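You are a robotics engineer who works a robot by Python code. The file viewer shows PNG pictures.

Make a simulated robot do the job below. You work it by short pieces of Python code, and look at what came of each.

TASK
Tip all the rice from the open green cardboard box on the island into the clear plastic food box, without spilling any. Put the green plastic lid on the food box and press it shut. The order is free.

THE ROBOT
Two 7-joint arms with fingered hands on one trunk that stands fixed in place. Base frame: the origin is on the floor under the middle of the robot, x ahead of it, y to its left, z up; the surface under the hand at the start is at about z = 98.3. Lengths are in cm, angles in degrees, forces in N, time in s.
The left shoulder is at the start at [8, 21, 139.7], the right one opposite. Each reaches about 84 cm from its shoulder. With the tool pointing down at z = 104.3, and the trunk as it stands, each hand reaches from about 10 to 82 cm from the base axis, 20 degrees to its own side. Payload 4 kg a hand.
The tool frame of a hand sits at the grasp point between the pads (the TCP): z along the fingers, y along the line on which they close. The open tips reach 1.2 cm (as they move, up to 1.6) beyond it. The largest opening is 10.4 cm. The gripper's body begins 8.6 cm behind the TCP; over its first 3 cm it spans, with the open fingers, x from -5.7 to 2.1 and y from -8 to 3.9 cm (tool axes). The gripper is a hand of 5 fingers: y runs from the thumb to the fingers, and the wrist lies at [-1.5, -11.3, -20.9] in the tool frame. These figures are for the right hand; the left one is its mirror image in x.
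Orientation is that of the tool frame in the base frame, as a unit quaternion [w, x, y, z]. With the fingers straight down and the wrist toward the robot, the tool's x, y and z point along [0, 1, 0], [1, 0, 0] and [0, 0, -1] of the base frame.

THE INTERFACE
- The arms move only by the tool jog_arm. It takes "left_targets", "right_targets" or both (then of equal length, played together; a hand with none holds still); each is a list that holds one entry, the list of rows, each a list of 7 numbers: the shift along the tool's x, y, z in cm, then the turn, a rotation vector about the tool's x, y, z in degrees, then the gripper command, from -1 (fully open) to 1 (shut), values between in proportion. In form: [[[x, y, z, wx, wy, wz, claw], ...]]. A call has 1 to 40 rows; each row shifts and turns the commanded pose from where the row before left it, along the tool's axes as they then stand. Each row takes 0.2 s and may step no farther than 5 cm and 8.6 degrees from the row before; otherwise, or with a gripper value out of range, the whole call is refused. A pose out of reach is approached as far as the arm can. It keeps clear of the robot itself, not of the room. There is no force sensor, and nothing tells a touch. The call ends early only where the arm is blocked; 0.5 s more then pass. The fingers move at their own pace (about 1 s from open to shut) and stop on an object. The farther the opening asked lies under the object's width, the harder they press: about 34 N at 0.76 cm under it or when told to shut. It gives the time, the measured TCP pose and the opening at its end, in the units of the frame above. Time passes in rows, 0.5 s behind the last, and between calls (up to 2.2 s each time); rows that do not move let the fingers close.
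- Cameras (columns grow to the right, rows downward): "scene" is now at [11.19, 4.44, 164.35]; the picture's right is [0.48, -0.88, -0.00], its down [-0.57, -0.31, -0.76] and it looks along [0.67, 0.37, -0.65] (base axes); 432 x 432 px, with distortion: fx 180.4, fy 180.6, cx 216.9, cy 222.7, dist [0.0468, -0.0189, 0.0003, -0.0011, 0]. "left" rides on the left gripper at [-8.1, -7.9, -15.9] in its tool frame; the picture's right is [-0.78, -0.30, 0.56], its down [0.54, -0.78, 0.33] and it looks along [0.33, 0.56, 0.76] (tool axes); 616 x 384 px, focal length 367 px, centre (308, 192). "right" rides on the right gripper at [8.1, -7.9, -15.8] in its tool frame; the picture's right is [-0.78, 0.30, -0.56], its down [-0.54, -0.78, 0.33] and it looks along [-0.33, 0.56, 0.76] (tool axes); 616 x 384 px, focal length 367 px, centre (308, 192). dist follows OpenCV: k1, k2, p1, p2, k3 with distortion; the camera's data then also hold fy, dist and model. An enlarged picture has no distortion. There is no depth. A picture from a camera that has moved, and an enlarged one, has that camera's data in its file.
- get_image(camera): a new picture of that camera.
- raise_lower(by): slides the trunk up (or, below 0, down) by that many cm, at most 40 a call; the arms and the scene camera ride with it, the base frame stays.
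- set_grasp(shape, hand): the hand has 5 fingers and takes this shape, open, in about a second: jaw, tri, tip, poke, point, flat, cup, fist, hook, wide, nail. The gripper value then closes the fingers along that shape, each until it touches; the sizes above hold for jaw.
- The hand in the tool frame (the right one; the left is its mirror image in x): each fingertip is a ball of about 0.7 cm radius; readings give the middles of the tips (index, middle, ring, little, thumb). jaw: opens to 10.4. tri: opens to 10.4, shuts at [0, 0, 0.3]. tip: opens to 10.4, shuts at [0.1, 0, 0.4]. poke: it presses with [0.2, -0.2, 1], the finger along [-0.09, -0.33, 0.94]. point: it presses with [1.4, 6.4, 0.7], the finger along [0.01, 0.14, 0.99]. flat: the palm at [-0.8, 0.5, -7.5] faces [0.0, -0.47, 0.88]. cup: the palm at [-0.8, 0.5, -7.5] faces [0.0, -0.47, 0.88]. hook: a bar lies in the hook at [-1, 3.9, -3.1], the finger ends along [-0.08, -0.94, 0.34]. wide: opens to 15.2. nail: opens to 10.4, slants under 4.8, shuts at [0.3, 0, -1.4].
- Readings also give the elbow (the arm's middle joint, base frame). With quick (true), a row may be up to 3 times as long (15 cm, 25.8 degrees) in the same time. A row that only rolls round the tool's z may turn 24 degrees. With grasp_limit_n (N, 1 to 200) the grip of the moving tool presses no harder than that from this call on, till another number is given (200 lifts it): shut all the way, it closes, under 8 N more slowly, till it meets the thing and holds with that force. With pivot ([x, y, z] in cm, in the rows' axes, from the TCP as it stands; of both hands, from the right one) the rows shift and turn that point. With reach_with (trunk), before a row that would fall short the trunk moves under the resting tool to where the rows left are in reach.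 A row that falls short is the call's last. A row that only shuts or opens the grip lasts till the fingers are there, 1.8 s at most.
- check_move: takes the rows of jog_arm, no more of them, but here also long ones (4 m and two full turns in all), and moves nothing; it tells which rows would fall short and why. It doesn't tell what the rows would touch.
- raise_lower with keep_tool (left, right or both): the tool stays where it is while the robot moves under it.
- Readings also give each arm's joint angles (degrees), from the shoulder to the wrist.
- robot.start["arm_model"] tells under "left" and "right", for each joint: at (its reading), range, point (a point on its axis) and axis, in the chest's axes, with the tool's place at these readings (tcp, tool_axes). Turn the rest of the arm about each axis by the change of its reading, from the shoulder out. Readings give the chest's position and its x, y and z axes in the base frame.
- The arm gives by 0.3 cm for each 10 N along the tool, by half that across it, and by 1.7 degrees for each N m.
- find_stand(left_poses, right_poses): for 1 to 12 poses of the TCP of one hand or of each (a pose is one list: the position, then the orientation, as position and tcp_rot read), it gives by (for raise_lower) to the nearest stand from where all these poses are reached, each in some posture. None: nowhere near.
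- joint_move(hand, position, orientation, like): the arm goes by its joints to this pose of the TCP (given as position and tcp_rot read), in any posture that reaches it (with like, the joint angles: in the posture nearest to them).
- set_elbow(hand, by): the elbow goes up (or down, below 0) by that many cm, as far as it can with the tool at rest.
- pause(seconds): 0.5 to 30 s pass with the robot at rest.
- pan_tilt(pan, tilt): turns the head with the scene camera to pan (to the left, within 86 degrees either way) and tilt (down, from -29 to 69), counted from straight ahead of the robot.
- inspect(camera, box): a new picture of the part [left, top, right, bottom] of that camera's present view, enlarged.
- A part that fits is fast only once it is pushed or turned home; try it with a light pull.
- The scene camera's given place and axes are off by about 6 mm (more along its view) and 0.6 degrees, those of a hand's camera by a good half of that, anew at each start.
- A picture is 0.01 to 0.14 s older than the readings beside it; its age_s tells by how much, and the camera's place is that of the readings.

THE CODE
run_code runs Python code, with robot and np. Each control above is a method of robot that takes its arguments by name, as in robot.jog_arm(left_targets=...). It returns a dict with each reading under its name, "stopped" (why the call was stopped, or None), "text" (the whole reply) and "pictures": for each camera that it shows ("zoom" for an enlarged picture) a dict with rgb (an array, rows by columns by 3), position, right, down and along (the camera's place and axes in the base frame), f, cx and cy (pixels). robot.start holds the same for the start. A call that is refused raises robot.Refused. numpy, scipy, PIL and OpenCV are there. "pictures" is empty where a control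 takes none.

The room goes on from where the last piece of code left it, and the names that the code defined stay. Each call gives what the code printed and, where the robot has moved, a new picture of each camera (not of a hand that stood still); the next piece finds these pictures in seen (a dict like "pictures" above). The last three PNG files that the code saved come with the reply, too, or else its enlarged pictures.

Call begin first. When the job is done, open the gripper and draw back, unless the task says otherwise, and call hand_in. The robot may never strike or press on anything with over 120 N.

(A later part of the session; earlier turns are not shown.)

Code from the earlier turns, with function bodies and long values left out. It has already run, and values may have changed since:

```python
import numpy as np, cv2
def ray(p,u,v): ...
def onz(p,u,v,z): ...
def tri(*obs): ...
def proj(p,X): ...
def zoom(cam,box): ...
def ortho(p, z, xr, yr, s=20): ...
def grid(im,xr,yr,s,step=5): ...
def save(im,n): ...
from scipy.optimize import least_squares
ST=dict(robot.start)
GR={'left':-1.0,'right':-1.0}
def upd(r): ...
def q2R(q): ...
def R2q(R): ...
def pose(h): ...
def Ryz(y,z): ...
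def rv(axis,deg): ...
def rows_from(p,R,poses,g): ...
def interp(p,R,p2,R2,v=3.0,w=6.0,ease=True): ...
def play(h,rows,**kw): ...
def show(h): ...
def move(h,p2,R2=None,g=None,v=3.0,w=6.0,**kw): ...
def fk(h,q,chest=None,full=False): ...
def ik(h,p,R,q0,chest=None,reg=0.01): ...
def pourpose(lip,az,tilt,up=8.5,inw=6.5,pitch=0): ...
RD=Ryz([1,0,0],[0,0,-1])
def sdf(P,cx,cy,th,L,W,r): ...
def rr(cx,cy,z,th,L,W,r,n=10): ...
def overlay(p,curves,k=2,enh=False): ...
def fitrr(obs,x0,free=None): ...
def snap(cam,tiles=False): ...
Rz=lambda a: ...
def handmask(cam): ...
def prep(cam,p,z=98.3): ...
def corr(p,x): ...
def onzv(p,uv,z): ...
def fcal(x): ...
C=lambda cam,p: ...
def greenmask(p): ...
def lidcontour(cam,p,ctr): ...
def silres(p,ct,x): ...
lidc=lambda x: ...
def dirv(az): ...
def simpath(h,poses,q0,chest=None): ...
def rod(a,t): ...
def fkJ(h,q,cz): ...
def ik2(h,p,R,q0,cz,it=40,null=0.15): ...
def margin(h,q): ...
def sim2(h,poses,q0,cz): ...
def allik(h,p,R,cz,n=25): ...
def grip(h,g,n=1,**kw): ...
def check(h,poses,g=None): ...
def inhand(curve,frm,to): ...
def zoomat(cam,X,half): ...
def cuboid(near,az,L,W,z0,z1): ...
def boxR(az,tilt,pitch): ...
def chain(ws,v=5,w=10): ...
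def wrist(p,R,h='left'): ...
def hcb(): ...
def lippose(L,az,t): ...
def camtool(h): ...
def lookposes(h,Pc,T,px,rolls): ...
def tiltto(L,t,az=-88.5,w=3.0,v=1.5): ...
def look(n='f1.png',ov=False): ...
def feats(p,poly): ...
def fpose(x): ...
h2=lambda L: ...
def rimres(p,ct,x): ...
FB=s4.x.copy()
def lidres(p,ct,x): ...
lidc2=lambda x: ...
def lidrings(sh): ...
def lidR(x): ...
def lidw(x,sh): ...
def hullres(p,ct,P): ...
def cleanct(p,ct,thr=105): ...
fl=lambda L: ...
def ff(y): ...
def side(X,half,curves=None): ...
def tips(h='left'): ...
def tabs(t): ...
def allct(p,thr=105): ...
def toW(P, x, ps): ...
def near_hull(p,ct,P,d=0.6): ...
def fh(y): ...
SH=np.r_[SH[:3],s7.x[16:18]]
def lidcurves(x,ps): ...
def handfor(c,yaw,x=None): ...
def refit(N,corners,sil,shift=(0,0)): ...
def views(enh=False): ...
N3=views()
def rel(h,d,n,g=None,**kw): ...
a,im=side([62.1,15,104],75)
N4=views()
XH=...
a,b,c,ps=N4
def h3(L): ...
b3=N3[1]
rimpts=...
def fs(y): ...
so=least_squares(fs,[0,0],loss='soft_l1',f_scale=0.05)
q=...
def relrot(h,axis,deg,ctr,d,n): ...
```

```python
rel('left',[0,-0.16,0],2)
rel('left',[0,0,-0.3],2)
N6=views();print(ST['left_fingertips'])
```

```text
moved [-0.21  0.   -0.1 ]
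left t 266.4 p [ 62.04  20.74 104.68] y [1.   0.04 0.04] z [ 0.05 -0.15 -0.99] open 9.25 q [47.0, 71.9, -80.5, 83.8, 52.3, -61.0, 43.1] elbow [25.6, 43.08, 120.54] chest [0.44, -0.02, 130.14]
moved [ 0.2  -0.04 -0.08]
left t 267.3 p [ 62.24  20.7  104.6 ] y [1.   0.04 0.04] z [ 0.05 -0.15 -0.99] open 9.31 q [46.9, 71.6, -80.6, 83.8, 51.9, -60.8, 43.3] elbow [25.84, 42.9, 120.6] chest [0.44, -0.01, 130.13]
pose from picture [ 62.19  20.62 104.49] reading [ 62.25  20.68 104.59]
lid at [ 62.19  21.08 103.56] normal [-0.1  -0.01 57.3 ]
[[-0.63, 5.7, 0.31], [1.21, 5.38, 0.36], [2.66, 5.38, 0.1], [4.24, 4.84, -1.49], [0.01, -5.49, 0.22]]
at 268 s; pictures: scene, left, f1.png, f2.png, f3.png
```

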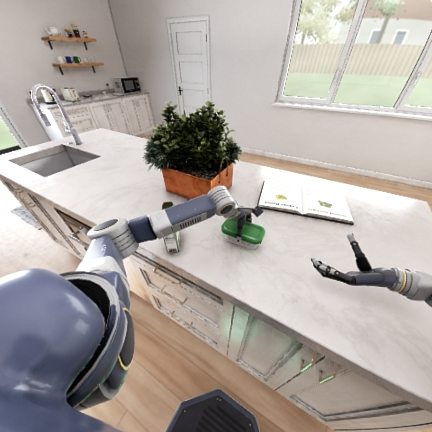

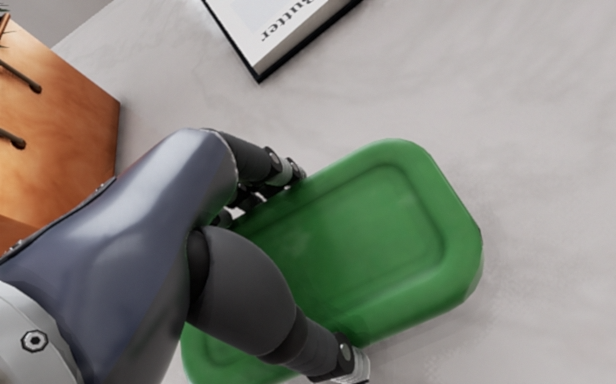

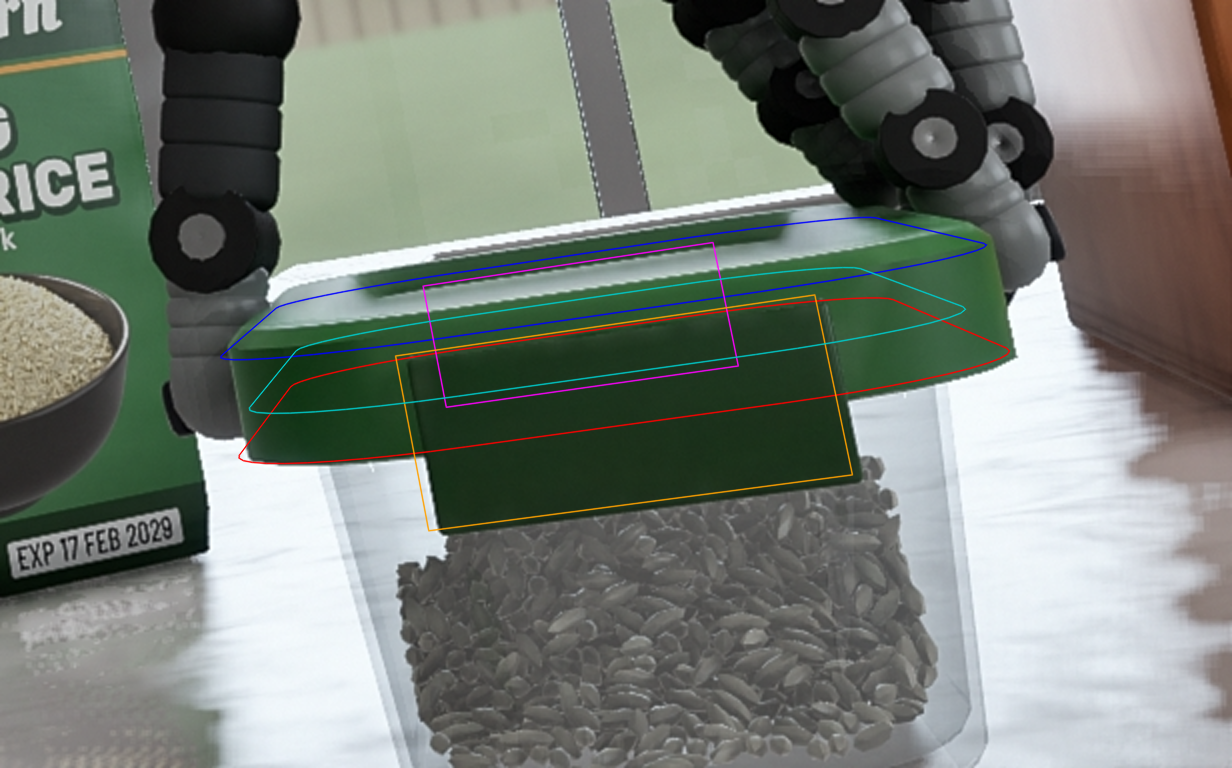

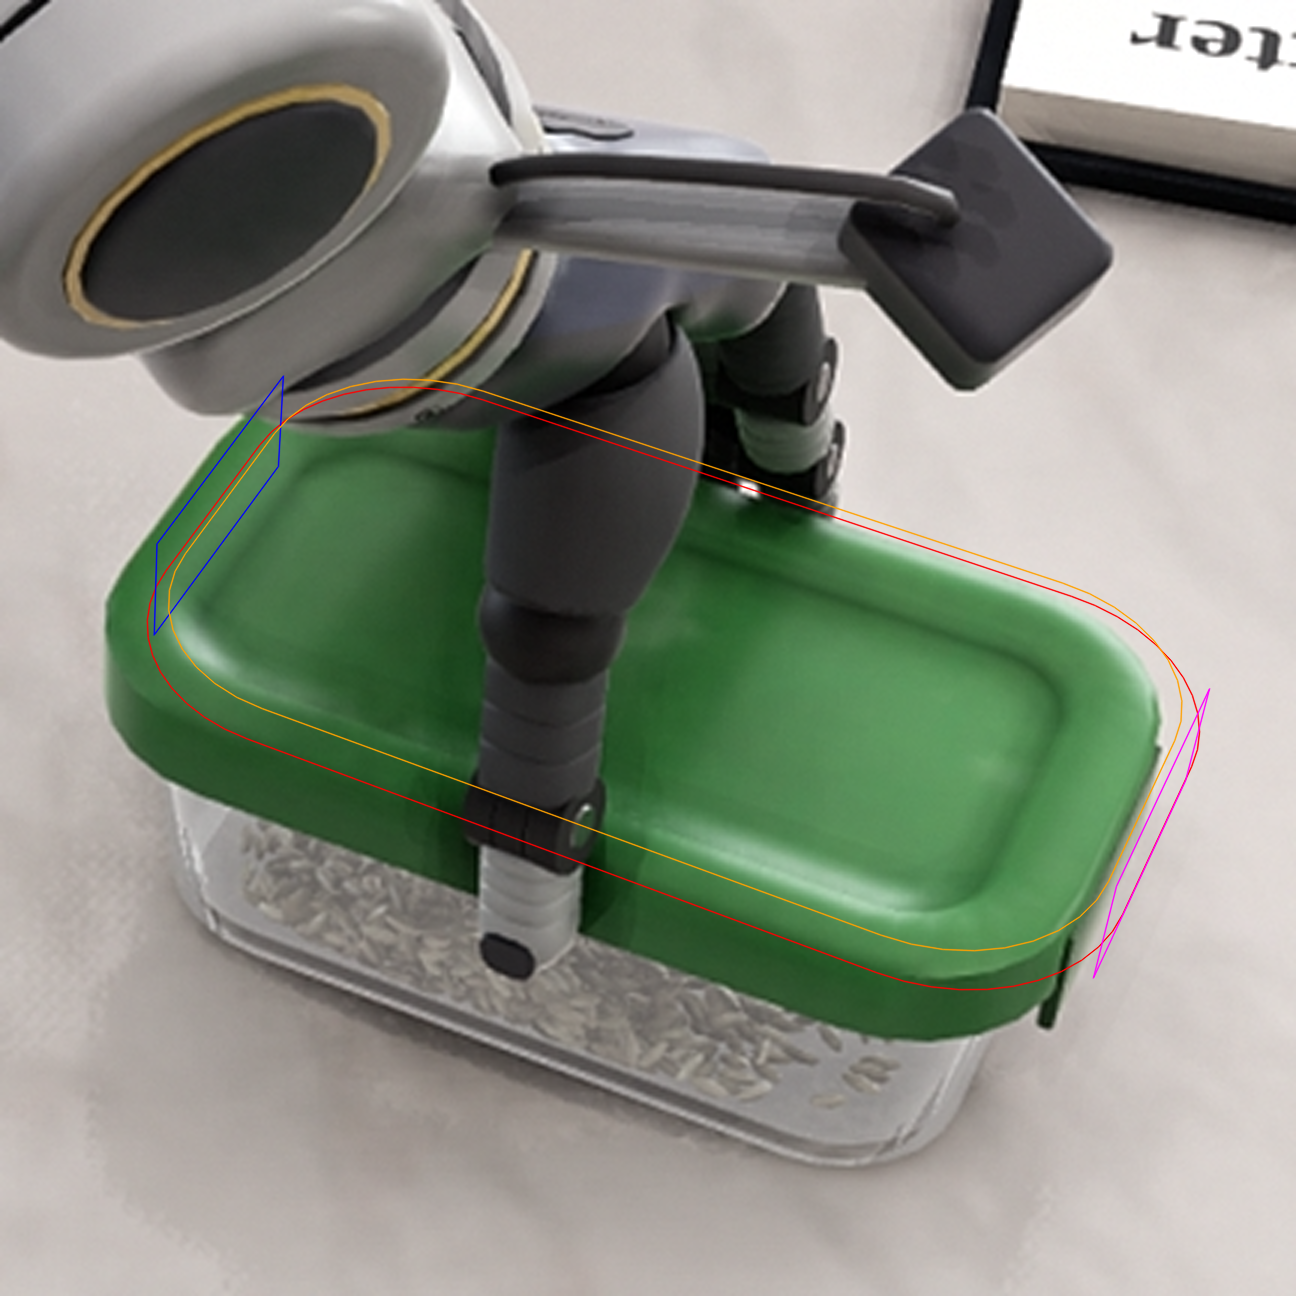

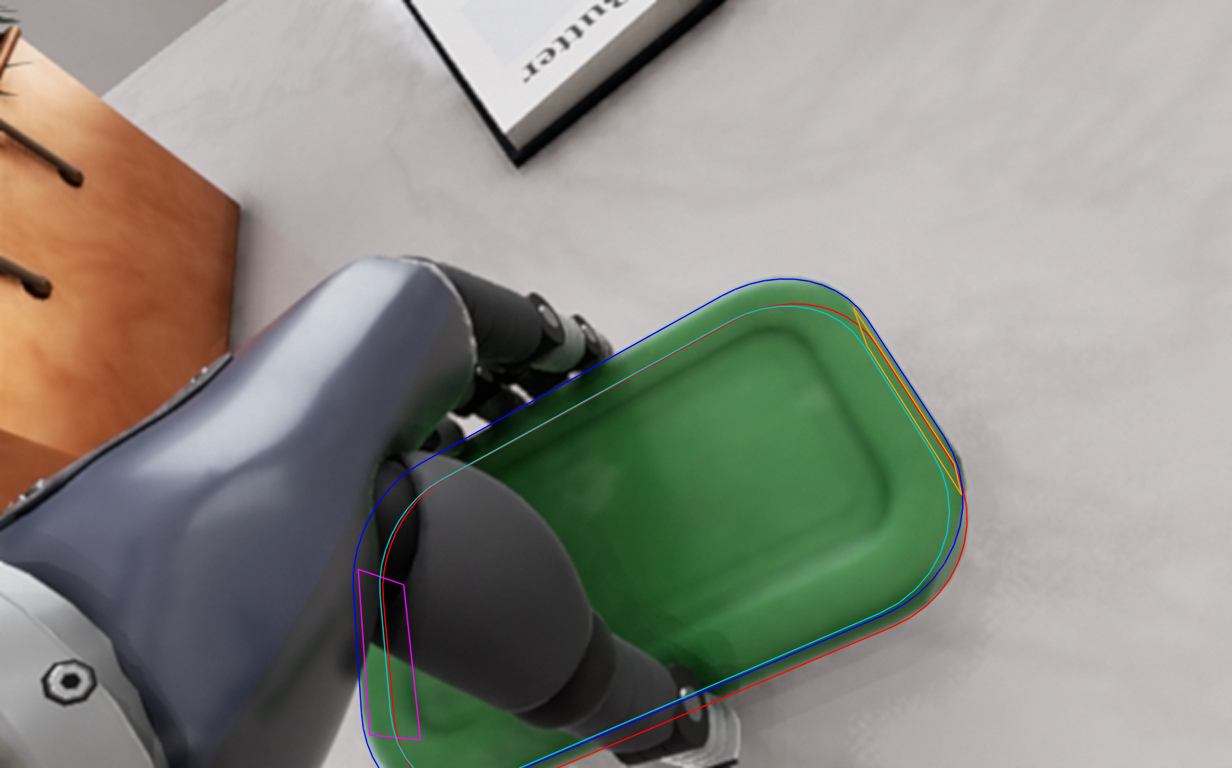

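```python
def sideim(): 
    a=zoomat('right',[62.1,15,104],75);return a,a['rgb'][::-1,::-1].copy()
ims=[sideim()[1]]
rel('left',[0,0,-0.35],2);ims.append(sideim()[1])
rel('left',[0,0,-0.35],2);ims.append(sideim()[1]);print(ST['left_fingertips'])
play('left',[[0,0,0,0,0,0,float(g)] for g in np.linspace(-0.2,-0.5,5)]);grip('left',-0.75)
rel('left',[0,0,6],4)
a,im=sideim();ims.append(im);Q0=a
save(np.vstack([np.hstack(ims[:2]),np.hstack(ims[2:])]),'f1.png')
Qs0=zoomat('scene',[62.1,21,102.5],27);save(cv2.resize(Qs0['rgb'],None,fx=2,fy=2,interpolation=cv2.INTER_CUBIC),'f2.png')
```

```text
moved [-0.04  0.11 -0.08]
left t 268.5 p [ 62.21  20.79 104.51] y [1.   0.04 0.05] z [ 0.05 -0.15 -0.99] open 9.46 q [47.0, 71.3, -80.7, 83.8, 51.4, -60.4, 43.3] elbow [26.01, 42.59, 120.32] chest [0.17, 0.05, 130.16]
moved [ 0.    0.02 -0.03]
left t 268.9 p [ 62.21  20.81 104.48] y [1.   0.04 0.05] z [ 0.06 -0.15 -0.99] open 9.55 q [47.1, 71.1, -80.8, 83.8, 51.1, -60.1, 43.3] elbow [25.77, 43.16, 120.02] chest [0.29, -0.16, 130.28]
[[-0.55, 5.75, 0.39], [1.13, 5.44, 0.41], [2.66, 5.38, 0.1], [4.26, 4.75, -1.51], [0.01, -5.49, 0.22]]
left g -0.75 open 13.2 [[-0.62, 7.29, -0.6], [1.09, 7.4, -0.44], [2.69, 7.48, -0.84], [4.17, 6.71, -2.58], [-0.06, -7.42, -0.65]]
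moved [-0.14 -0.05  5.99]
left t 272.7 p [ 62.07  20.55 109.77] y [1.   0.04 0.04] z [ 0.04 -0.16 -0.99] open 13.19 q [46.2, 76.8, -76.1, 85.0, 56.8, -66.3, 42.8] elbow [26.87, 43.55, 123.08] chest [0.44, -0.04, 130.33]
at 273 s; pictures: scene, left, f1.png, f2.png
```

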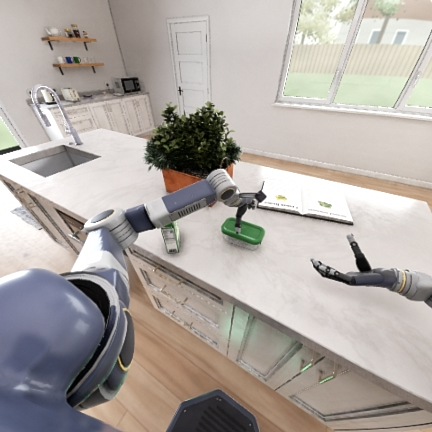

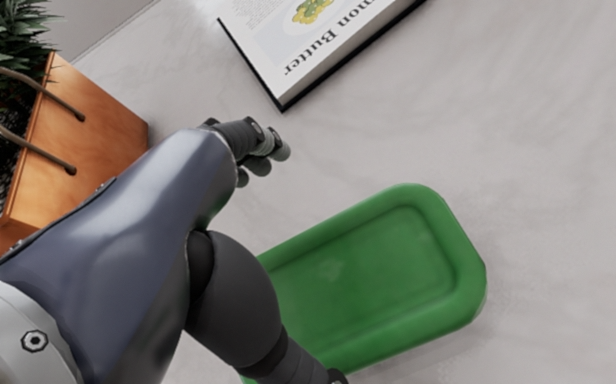

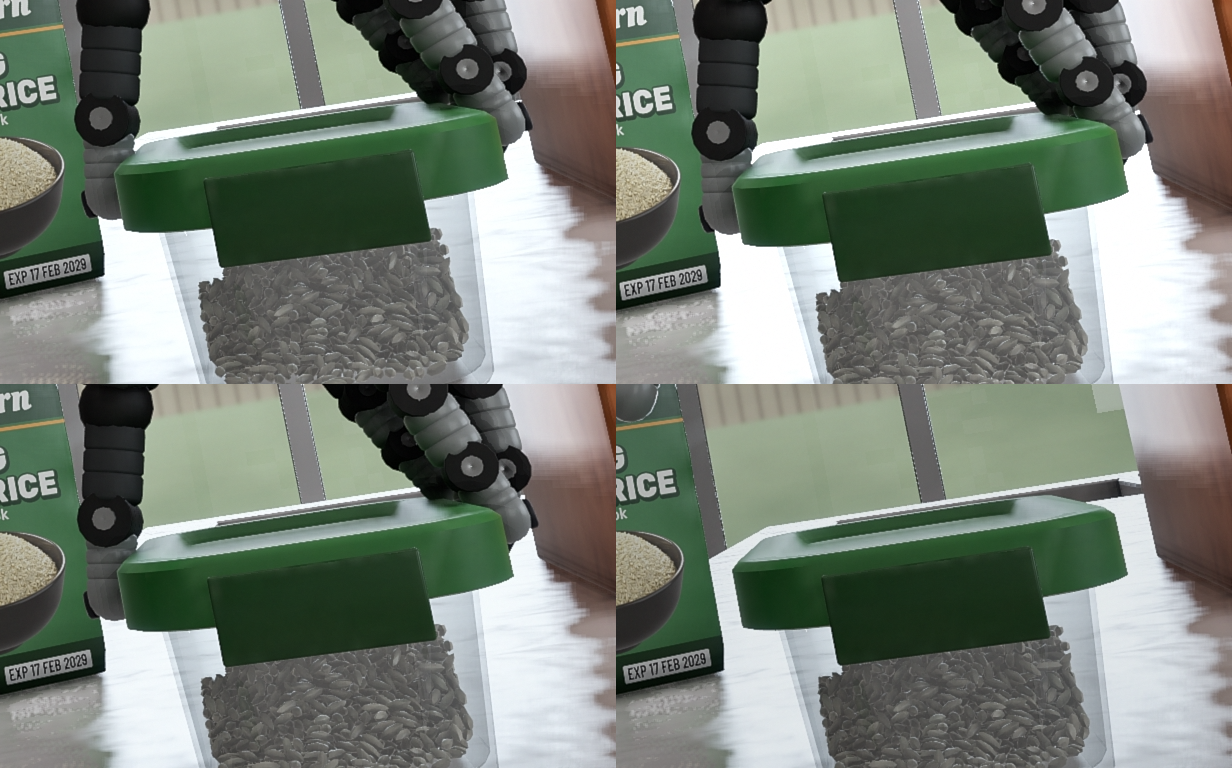

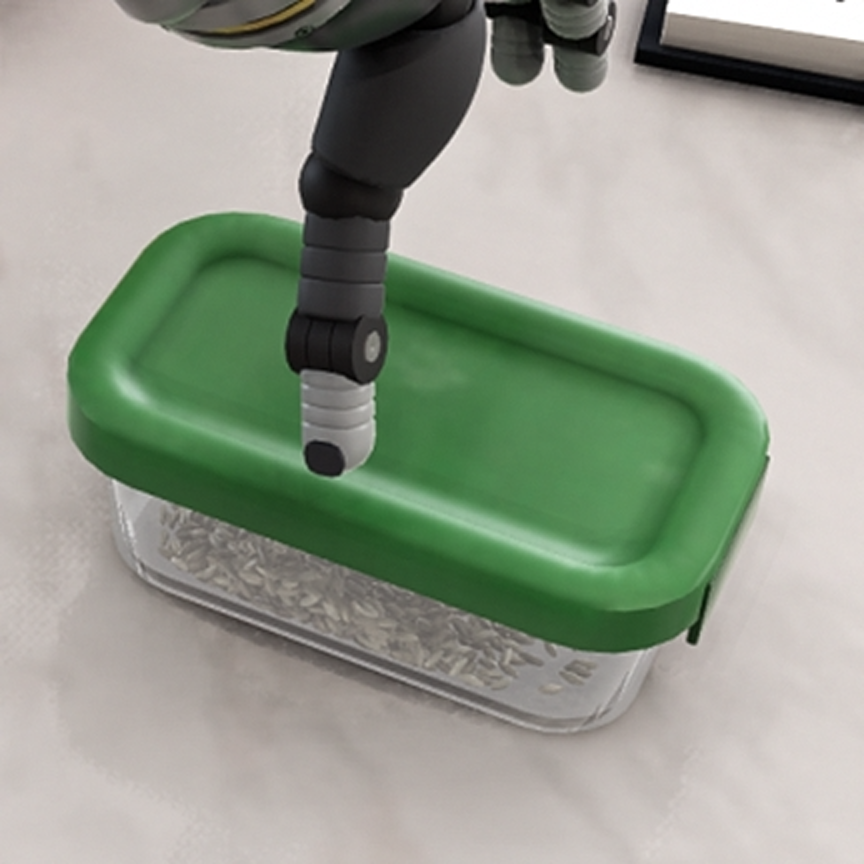

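```python
RP=Rz(2)@RD
move('left',[61,20.5,113],RP,v=2)
upd(robot.set_grasp(shape='fist',hand='left'));print(ST['left_fingertips'])
grip('left',1.0,grasp_limit_n=200)
move('left',[60,20,106.5],RP,v=2)
ps=pose('left')
a=zoomat('right',[62.1,20,108],85)
box=lambda z:np.array([[-2.8,-5.2,z],[5.8,-5.2,z],[5.8,4.1,z],[-2.8,4.1,z]])@ps[1].T+ps[0]
save(overlay(a,[box(-1.2)])[::-1,::-1].copy(),'f1.png')
b=zoomat('scene',[62.1,21,106],32);save(cv2.resize(b['rgb'],None,fx=2,fy=2,interpolation=cv2.INTER_CUBIC),'f2.png')
```

```text
err [0.13 0.13 0.03] [ 0.01 -0.49  0.27]
left t 273.7 p [ 61.13  20.63 113.03] y [1.   0.04 0.01] z [ 0.01  0.   -1.  ] open 13.19 q [42.3, 84.0, -75.7, 85.7, 56.9, -76.2, 44.1] elbow [28.78, 42.73, 126.83] chest [0.46, -0.04, 130.33]
[[-0.5, -0.69, -5.45], [0.89, -0.83, -5.21], [2.53, -0.92, -5.99], [3.7, -1.04, -6.24], [-2.05, 1.95, -1.89]]
left g 1.0 open 0.0 [[-0.51, -0.49, -5.64], [0.88, -0.73, -5.81], [2.57, -1.05, -6.34], [3.79, -1.01, -6.72], [-1.92, 1.84, -1.97]]
err [-0.13 -0.21 -0.01] [-0.25  0.24  0.11]
left t 277.4 p [ 59.87  19.79 106.49] y [ 1.    0.04 -0.  ] z [-0. -0. -1.] open 0.0 q [43.9, 77.3, -82.3, 88.5, 50.4, -71.1, 48.1] elbow [27.63, 42.51, 123.5] chest [0.36, 0.04, 130.37]
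at 277 s; pictures: scene, left, f1.png, f2.png
```

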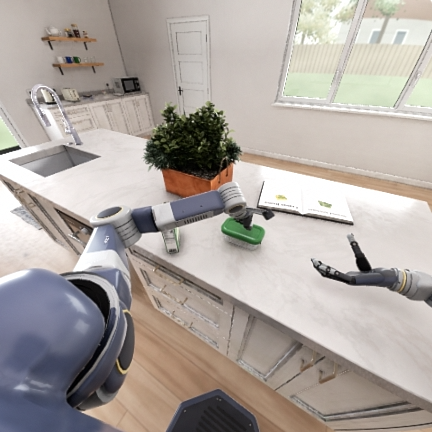

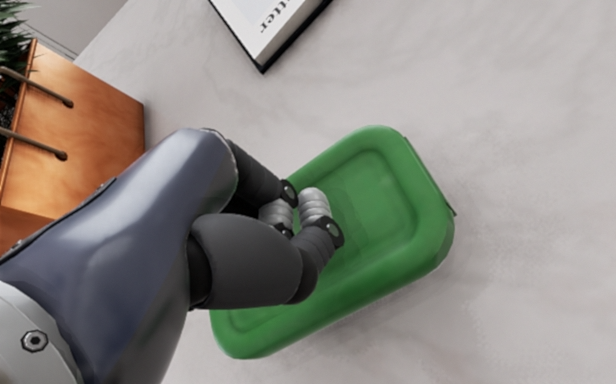

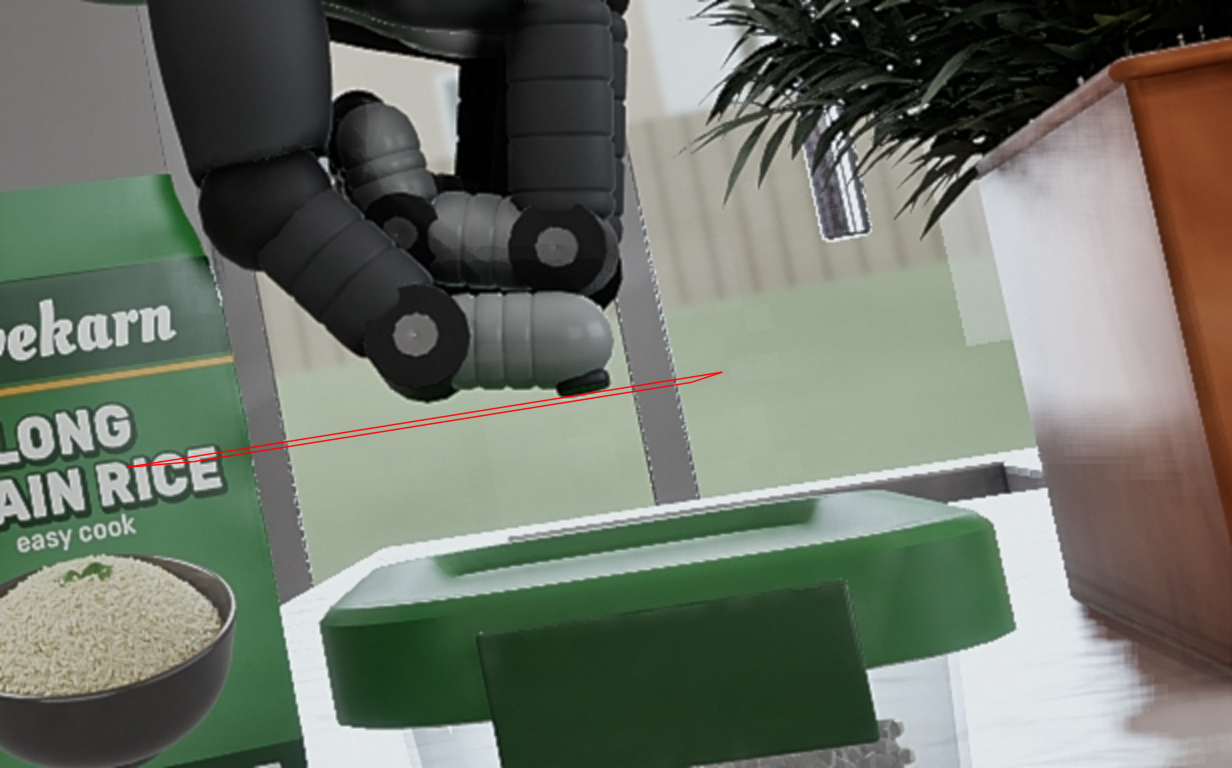

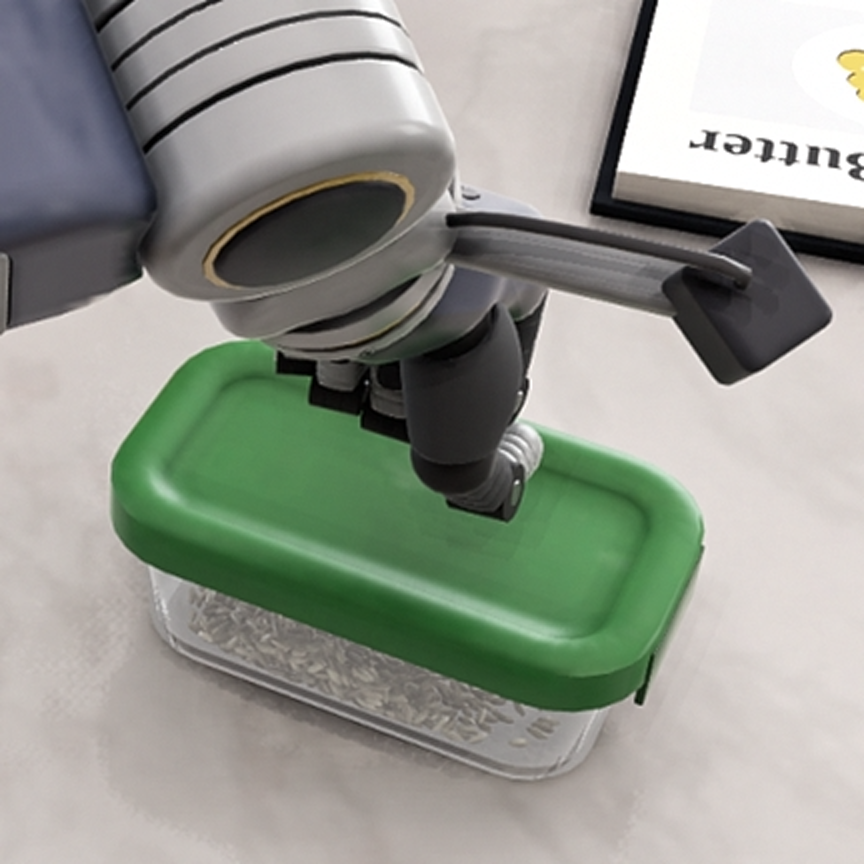

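```python
move('left',[61.5,20.8,111],RP,v=2)
upd(robot.set_grasp(shape='jaw',hand='left'));GR['left']=-1
grip('left',0.97)
move('left',[62.2,20.9,106.6],RP,v=1.5)
def sideim(): 
    a=zoom('right',SB);return a,a['rgb'][::-1,::-1].copy()
p_=robot.get_image(camera='right')['pictures']['right'];uv=proj(p_,[62.1,15,104.3])[0];SB=[uv[0]-75,uv[1]-47,uv[0]+75,uv[1]+47]
ims=[sideim()[1]];z0=pose('left')[0][2];cmd=0
def tabedge(im):
    g=greenmask({'rgb':im});col=g[:,290:330].mean(1);idx=np.where(col>0.25)[0];idx=idx[idx>150];return idx.max()
print('tab bottom row',tabedge(ims[0]))
for d in(1.0,0.5,0.5):
    r=rel('left',[0,0,-d],3);cmd+=d;upd(robot.pause(seconds=0.5))
    ims.append(sideim()[1]);print('>> cmd z',round(z0-cmd,2),'meas',pose('left')[0][2],'tab row',tabedge(ims[-1]),ST['left_fingertips'])
    if r['stopped']:break
while len(ims)<4:ims.append(ims[-1])
save(np.vstack([np.hstack(ims[:2]),np.hstack(ims[2:])]),'f1.png')
```

```text
err [0.13 0.04 0.15] [ 0.4   0.09 -0.38]
left t 278.9 p [ 61.63  20.84 111.15] y [ 1.    0.03 -0.  ] z [-0.    0.01 -1.  ] open 0.0 q [42.3, 83.3, -78.1, 84.1, 56.9, -73.6, 43.2] elbow [28.63, 42.44, 126.17] chest [0.33, 0.08, 129.85]
left g 0.97 open 0.0 [[-0.58, 0.43, 0.4], [1.06, 0.21, 0.37], [2.8, 0.51, -0.01], [4.32, 0.54, -1.19], [0.12, -0.42, 0.35]]
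err [-0.12 -0.09 -0.16] [ 0.16  0.16 -0.06]
left t 285.3 p [ 62.08  20.81 106.44] y [ 1.    0.03 -0.  ] z [-0.  0. -1.] open 0.0 q [42.3, 78.6, -81.9, 82.6, 52.6, -68.8, 44.0] elbow [28.53, 42.2, 123.81] chest [0.33, 0.08, 129.89]
tab bottom row 268
moved [-0.01  0.2  -0.81]
left t 286.5 p [ 62.07  21.01 105.63] y [ 1.    0.03 -0.  ] z [-0.  0. -1.] open 0.0 q [42.3, 77.6, -82.4, 82.3, 51.6, -67.9, 44.1] elbow [28.31, 42.12, 123.35] chest [0.3, -0.05, 129.96]
>> cmd z 105.44 meas 105.63 tab row 269 [[-0.71, -0.04, 0.34], [0.96, 0.1, 0.34], [2.8, 0.51, -0.01], [4.32, 0.54, -1.19], [0.1, 0.99, -0.35]]
moved [ 0.06 -0.17  0.12]
left t 288.1 p [ 62.13  20.84 105.75] y [1.   0.03 0.01] z [ 0.01  0.   -1.  ] open 0.0 q [42.4, 77.2, -82.4, 82.2, 51.0, -67.3, 44.1] elbow [28.18, 42.08, 123.09] chest [0.19, 0.0, 130.09]
>> cmd z 104.94 meas 105.75 tab row 271 [[-0.61, -0.05, 0.18], [0.96, 0.1, 0.34], [2.8, 0.51, -0.01], [4.32, 0.54, -1.19], [0.1, 0.99, -0.35]]
moved [ 0.04 -0.02 -0.02]
left t 289.7 p [ 62.18  20.82 105.73] y [1.   0.03 0.02] z [ 0.02  0.   -1.  ] open 0.0 q [42.3, 76.9, -82.4, 82.1, 50.5, -67.0, 44.2] elbow [28.27, 42.08, 123.12] chest [0.01, 0.05, 130.01]
>> cmd z 104.44 meas 105.55 tab row 272 [[-0.61, -0.05, 0.18], [1.09, 0.15, 0.25], [2.8, 0.51, -0.01], [4.32, 0.54, -1.19], [0.1, 0.99, -0.35]]
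at 290 s; pictures: scene, left, f1.png
```

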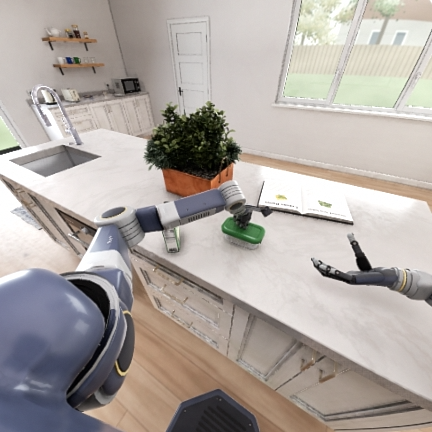

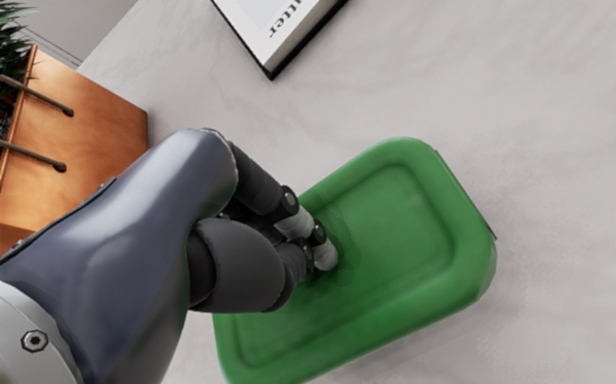

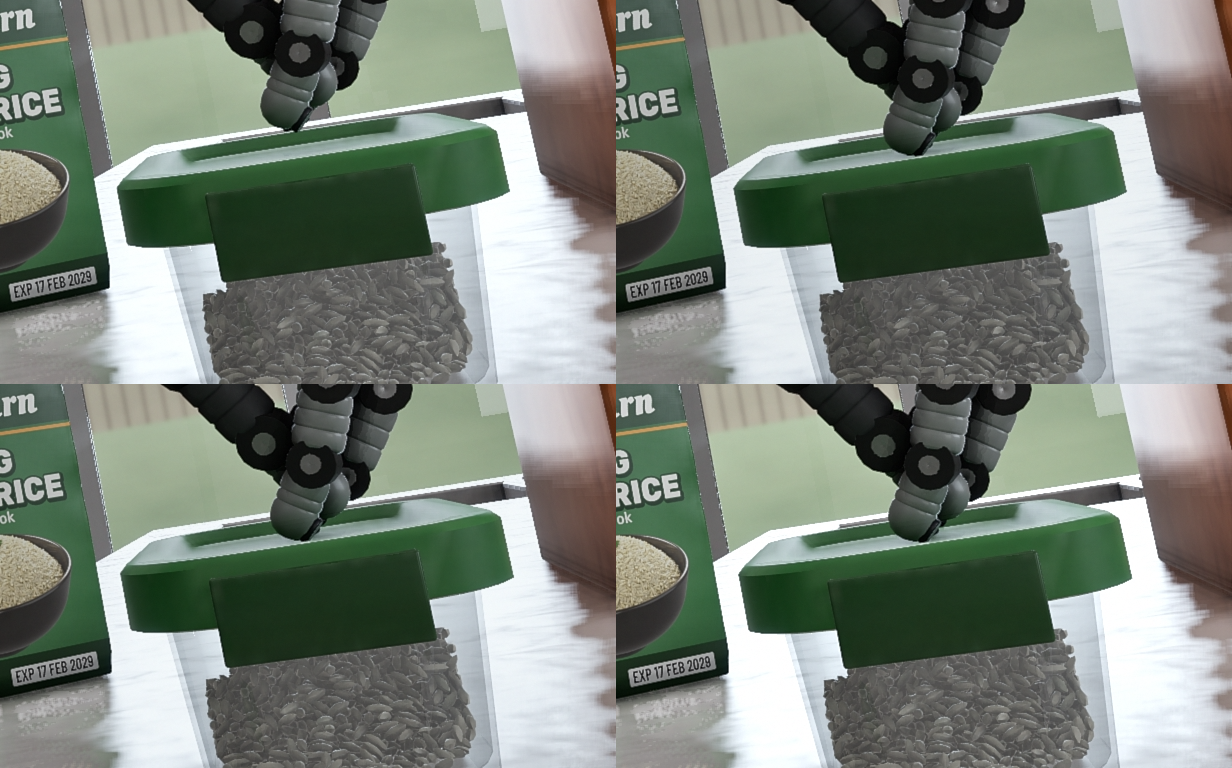

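```python
for d in(0.35,0.3):
    r=rel('left',[0,0,-d],2);cmd+=d;upd(robot.pause(seconds=0.8))
    im=sideim()[1];print('>> cmd z',round(z0-cmd,2),'meas',pose('left')[0][2],'tab row',tabedge(im),ST['left_fingertips'])
    if r['stopped']:break
pressed=im
rel('left',[0,0,3.2],6);upd(robot.pause(seconds=0.5))
after=sideim()[1];print('tab row after',tabedge(after))
diff=np.clip(128+(after.astype(int)-ims[0].astype(int))*2,0,255).astype(np.uint8)
save(np.vstack([np.hstack([ims[0],pressed]),np.hstack([after,diff])]),'f1.png')
```

```text
moved [ 0.04 -0.01 -0.02]
left t 292.8 p [ 62.15  20.78 105.53] y [1.   0.03 0.02] z [ 0.02  0.   -1.  ] open 0.0 q [42.2, 76.8, -82.3, 82.0, 50.3, -66.8, 44.2] elbow [28.42, 41.9, 122.77] chest [-0.08, -0.01, 130.02]
>> cmd z 104.09 meas 105.52 tab row 274 [[-0.64, -0.19, 0.18], [0.98, -0.03, 0.21], [2.8, 0.51, -0.01], [4.32, 0.54, -1.19], [0.1, 0.99, -0.35]]
moved [0.11 0.07 0.05]
left t 294.2 p [ 62.27  20.85 105.57] y [1.   0.03 0.02] z [ 0.02 -0.   -1.  ] open 0.0 q [42.2, 76.6, -82.3, 81.8, 50.2, -66.5, 44.0] elbow [28.21, 42.02, 123.11] chest [0.01, -0.11, 130.05]
>> cmd z 103.79 meas 105.57 tab row 274 [[-0.64, -0.19, 0.18], [0.98, -0.03, 0.21], [2.8, 0.51, -0.01], [4.32, 0.54, -1.19], [0.12, 0.78, -0.36]]
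moved [-0.18  0.19  1.56]
left t 296.7 p [ 62.11  21.04 107.13] y [1.   0.03 0.  ] z [-0.  0. -1.] open 0.0 q [42.3, 78.9, -81.2, 82.7, 52.8, -69.1, 43.7] elbow [28.45, 42.28, 124.05] chest [0.46, 0.01, 130.05]
tab row after 270
at 297 s; pictures: scene, left, f1.png
```

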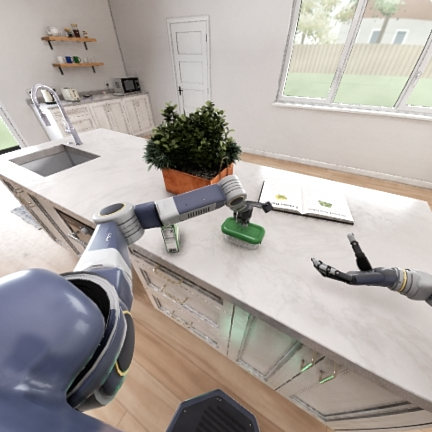

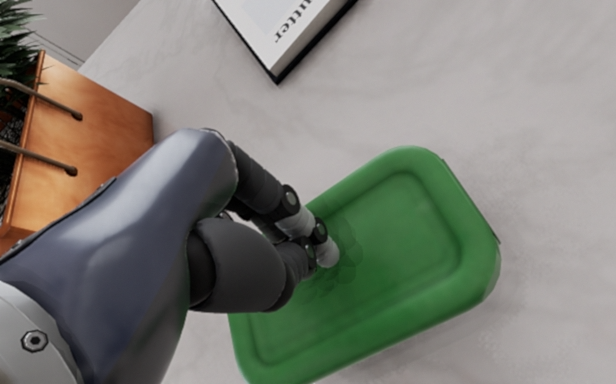

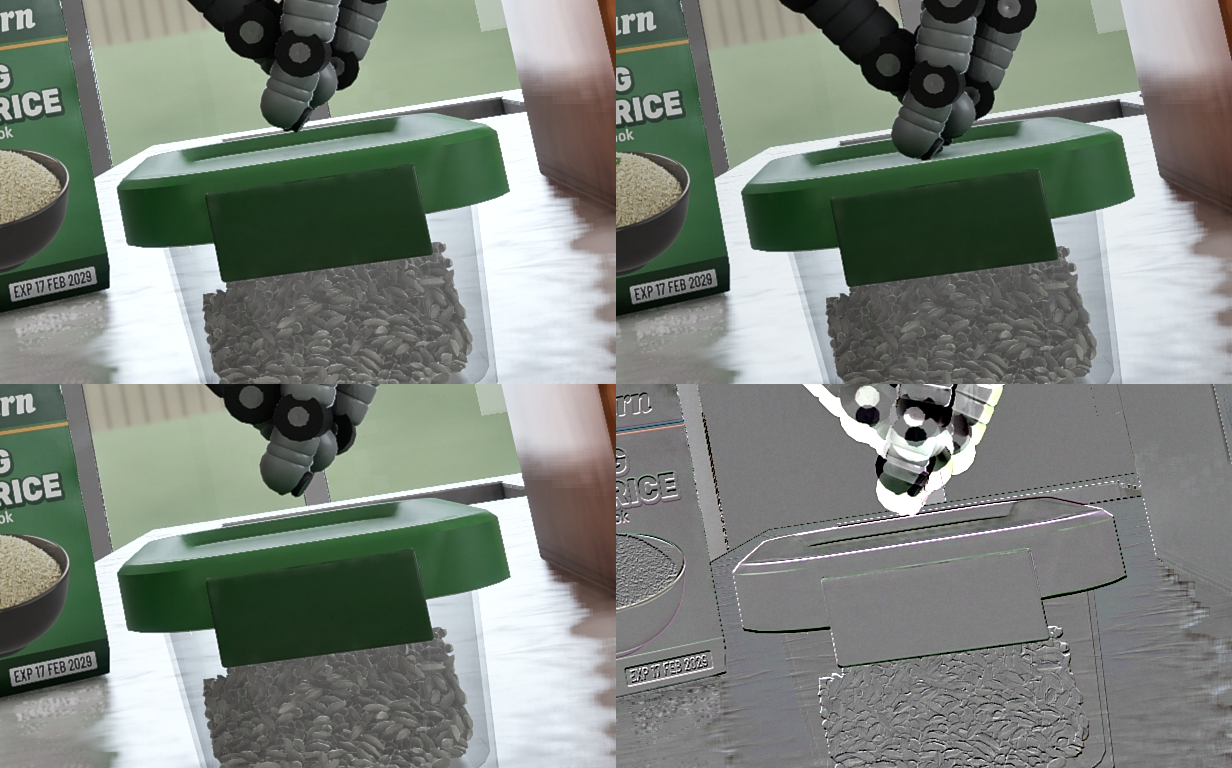

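```python
ims=[after]
for s_ in(1,-1):
    c=np.array([62.2,21.05,0])+dirv(92)*(4.6*s_-0.25)
    move('left',c+[0,0,106.8],RP,v=1.5)
    z0=pose('left')[0][2]
    r=rel('left',[0,0,-(z0-105.55)],3)
    r=rel('left',[0,0,-1.25],5);upd(robot.pause(seconds=0.8));print('meas',pose('left')[0][2])
    ims.append(sideim()[1])
    rel('left',[0,0,2.8],5)
upd(robot.pause(seconds=0.5));ims.append(sideim()[1]);print([tabedge(i) for i in ims])
save(np.vstack([np.hstack(ims[:2]),np.hstack(ims[2:])]),'f1.png')
move('left',[62.1,20.8,112],RP,v=2)
```

```text
err [ 0.12 -0.03 -0.17] [ 0.16  0.   -0.22]
left t 298.6 p [ 62.17  25.37 106.63] y [1.   0.03 0.  ] z [-0.  0. -1.] open 0.0 q [47.7, 78.0, -81.1, 81.7, 55.0, -66.4, 37.4] elbow [26.3, 44.09, 123.7] chest [0.5, -0.06, 130.08]
moved [ 0.01  0.01 -0.87]
left t 299.4 p [ 62.18  25.38 105.76] y [1.   0.03 0.  ] z [ 0.  0. -1.] open 0.0 q [47.7, 76.9, -81.7, 81.6, 53.7, -65.5, 37.6] elbow [25.84, 43.67, 123.04] chest [0.47, -0.08, 130.09]
moved [ 0.25 -0.01 -0.19]
left t 300.7 p [ 62.43  25.37 105.57] y [1.   0.03 0.02] z [ 0.02  0.01 -1.  ] open 0.0 q [47.5, 76.3, -81.7, 81.1, 52.6, -64.6, 37.5] elbow [26.37, 43.95, 122.98] chest [-0.03, -0.12, 130.12]
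meas 105.55
moved [-0.34  0.02  1.6 ]
left t 302.7 p [ 62.14  25.37 107.15] y [ 1.    0.03 -0.  ] z [ 0.   -0.01 -1.  ] open 0.0 q [47.8, 78.4, -80.6, 81.8, 55.7, -66.8, 37.2] elbow [26.28, 43.85, 123.88] chest [0.36, -0.02, 130.12]
err [ 0.1  -0.03 -0.09] [ 0.49  0.01 -0.06]
left t 304.9 p [ 62.47  16.17 106.71] y [1.   0.03 0.  ] z [-0.    0.01 -1.  ] open 0.0 q [35.1, 78.5, -81.5, 81.5, 49.2, -71.5, 49.6] elbow [30.95, 39.36, 123.88] chest [0.4, -0.06, 130.11]
moved [-0.04  0.11 -1.  ]
left t 305.8 p [ 62.43  16.28 105.71] y [1.   0.03 0.  ] z [ 0.    0.01 -1.  ] open 0.0 q [35.4, 77.8, -83.0, 81.3, 48.6, -69.9, 50.3] elbow [30.81, 39.53, 123.82] chest [0.42, 0.05, 130.21]
moved [ 0.15 -0.18 -0.12]
left t 307.0 p [ 62.58  16.1  105.59] y [1.   0.03 0.02] z [ 0.02  0.   -1.  ] open 0.0 q [35.3, 77.1, -83.0, 80.9, 47.5, -68.9, 50.4] elbow [30.81, 39.37, 123.27] chest [0.17, 0.02, 130.28]
meas 105.58
moved [-0.01  0.16  1.5 ]
left t 309.1 p [ 62.58  16.25 107.08] y [1.   0.03 0.  ] z [-0.    0.01 -1.  ] open 0.0 q [35.1, 78.8, -81.1, 81.4, 49.6, -71.8, 49.3] elbow [31.07, 39.42, 124.26] chest [0.4, -0.09, 130.38]
[np.int64(270), np.int64(271), np.int64(272), np.int64(269)]
err [-0.13 -0.03  0.07] [-0.24  0.08  0.43]
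left t 311.0 p [ 61.97  20.77 112.07] y [ 1.    0.04 -0.  ] z [-0. -0. -1.] open 0.0 q [41.4, 83.5, -76.2, 83.0, 57.0, -74.9, 42.8] elbow [28.98, 42.0, 126.41] chest [0.33, -0.01, 130.08]
at 311 s; pictures: scene, left, f1.png
```

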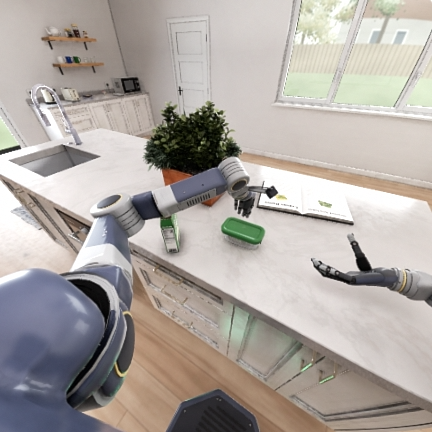

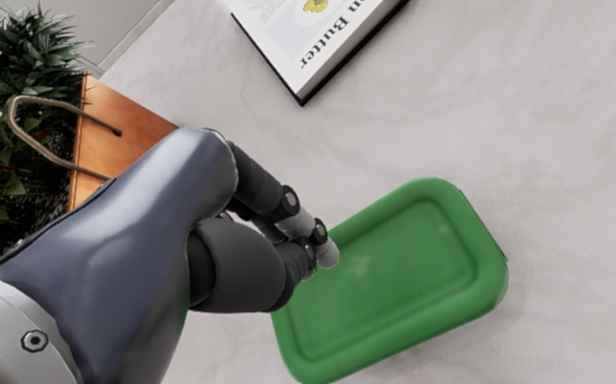

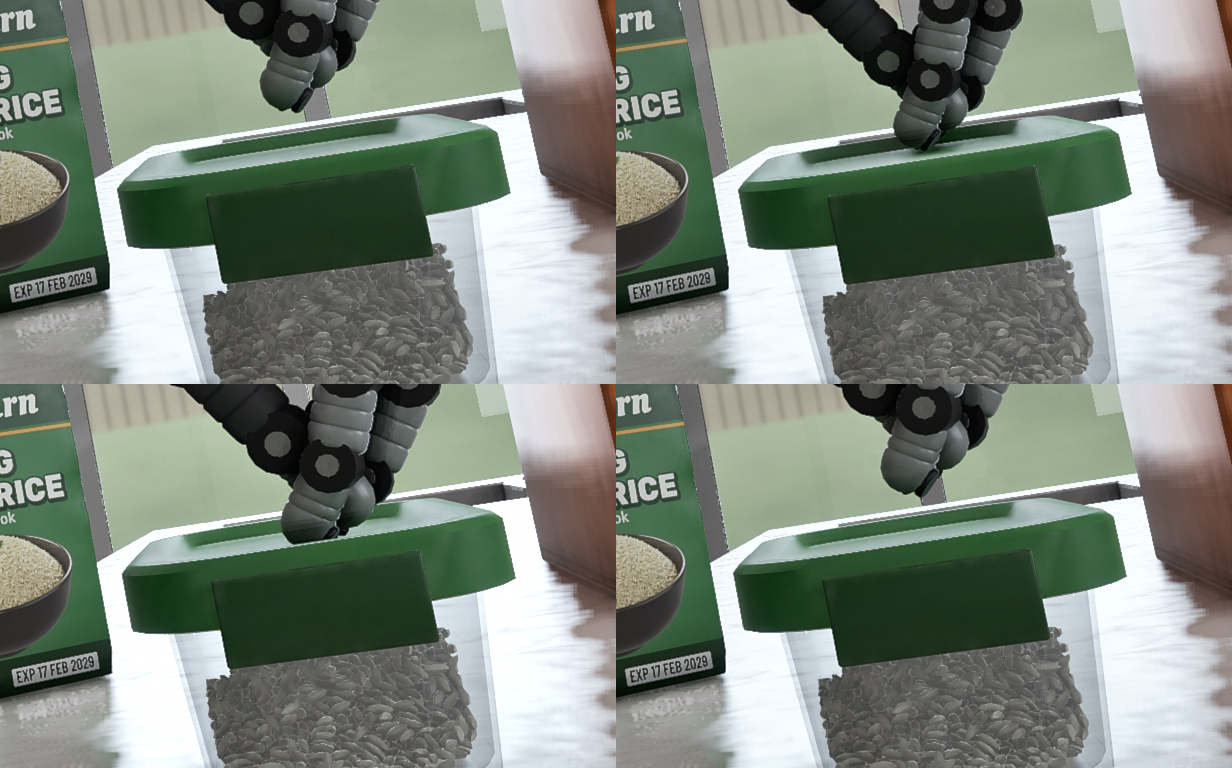

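```python
upd(robot.set_grasp(shape='wide',hand='left'));grip('left',-0.68)
RQ=Rz(2)@RD
move('left',[62.25,21.2,107],RQ,v=2)
move('left',[62.25,21.2,104.1],RQ,v=1)
grip('left',-0.45);print(tips())
uv=proj(p_,[62.1,15,101.8])[0];SB2=[uv[0]-90,uv[1]-56,uv[0]+90,uv[1]+56]
sim_=lambda:zoom('right',SB2)['rgb'][::-1,::-1].copy()
i0=sim_()
grip('left',-0.38,grasp_limit_n=14);grip('left',1.0);upd(robot.pause(seconds=1.5));print(ST['left_opening'],tips())
i1=sim_()
rel('left',[0,0,0.8],4);upd(robot.pause(seconds=0.5))
i2=sim_()
diff=np.clip(128+(i2.astype(int)-i1.astype(int))*2,0,255).astype(np.uint8)
save(np.vstack([np.hstack([i0,i1]),np.hstack([diff,i2])]),'f1.png')
```

```text
left g -0.68 open 12.56 [[-0.58, 6.59, -0.19], [1.07, 6.74, -0.22], [2.83, 7.16, -0.76], [4.35, 6.72, -2.67], [0.06, -6.26, -0.05]]
err [-0.04  0.09  0.05] [ 0.01 -0.32 -0.06]
left t 314.8 p [ 62.21  21.29 107.05] y [1.   0.03 0.01] z [ 0.01  0.   -1.  ] open 12.66 q [42.5, 78.5, -80.6, 82.8, 52.4, -69.3, 43.3] elbow [28.3, 42.18, 123.76] chest [0.3, -0.01, 129.95]
err [ 0.08 -0.11 -0.05] [-0.17  0.32 -0.22]
left t 316.1 p [ 62.33  21.09 104.05] y [ 1.    0.03 -0.01] z [-0.01 -0.   -1.  ] open 12.66 q [42.5, 75.3, -83.2, 81.5, 49.9, -66.2, 43.8] elbow [28.08, 41.96, 122.38] chest [0.33, -0.05, 130.15]
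left g -0.45 open 10.88 [[-0.63, 5.85, 0.37], [1.1, 6.06, 0.36], [2.71, 6.25, -0.26], [4.3, 5.98, -2.12], [-0.01, -5.66, 0.15]]
[[ 68.18  20.63 103.65]
 [ 68.34  22.37 103.65]
 [ 68.48  23.98 104.27]
 [ 68.18  25.57 106.12]
 [ 56.66  20.89 103.93]]
left g -0.38 open 9.46 [[-0.6, 5.75, 0.3], [1.11, 5.72, 0.39], [2.71, 5.41, 0.03], [4.33, 5.36, -1.88], [0.04, -5.88, 0.12]]
left g 1.0 open 9.76 [[-0.53, 5.63, 0.38], [1.12, 5.27, 0.4], [2.66, 5.19, 0.0], [4.26, 5.02, -1.49], [0.03, -5.97, 0.18]]
9.42 [[ 67.7   20.69 103.77]
 [ 67.46  22.34 103.76]
 [ 67.41  23.99 104.21]
 [ 67.08  25.53 105.68]
 [ 56.45  20.98 104.14]]
moved [ 0.14 -0.02  0.6 ]
left t 322.1 p [ 62.31  21.11 104.83] y [ 1.    0.03 -0.  ] z [-0. -0. -1.] open 9.52 q [42.4, 76.0, -82.4, 81.8, 50.6, -67.2, 43.5] elbow [28.31, 42.14, 123.0] chest [0.43, -0.06, 130.14]
at 323 s; pictures: scene, left, f1.png
```

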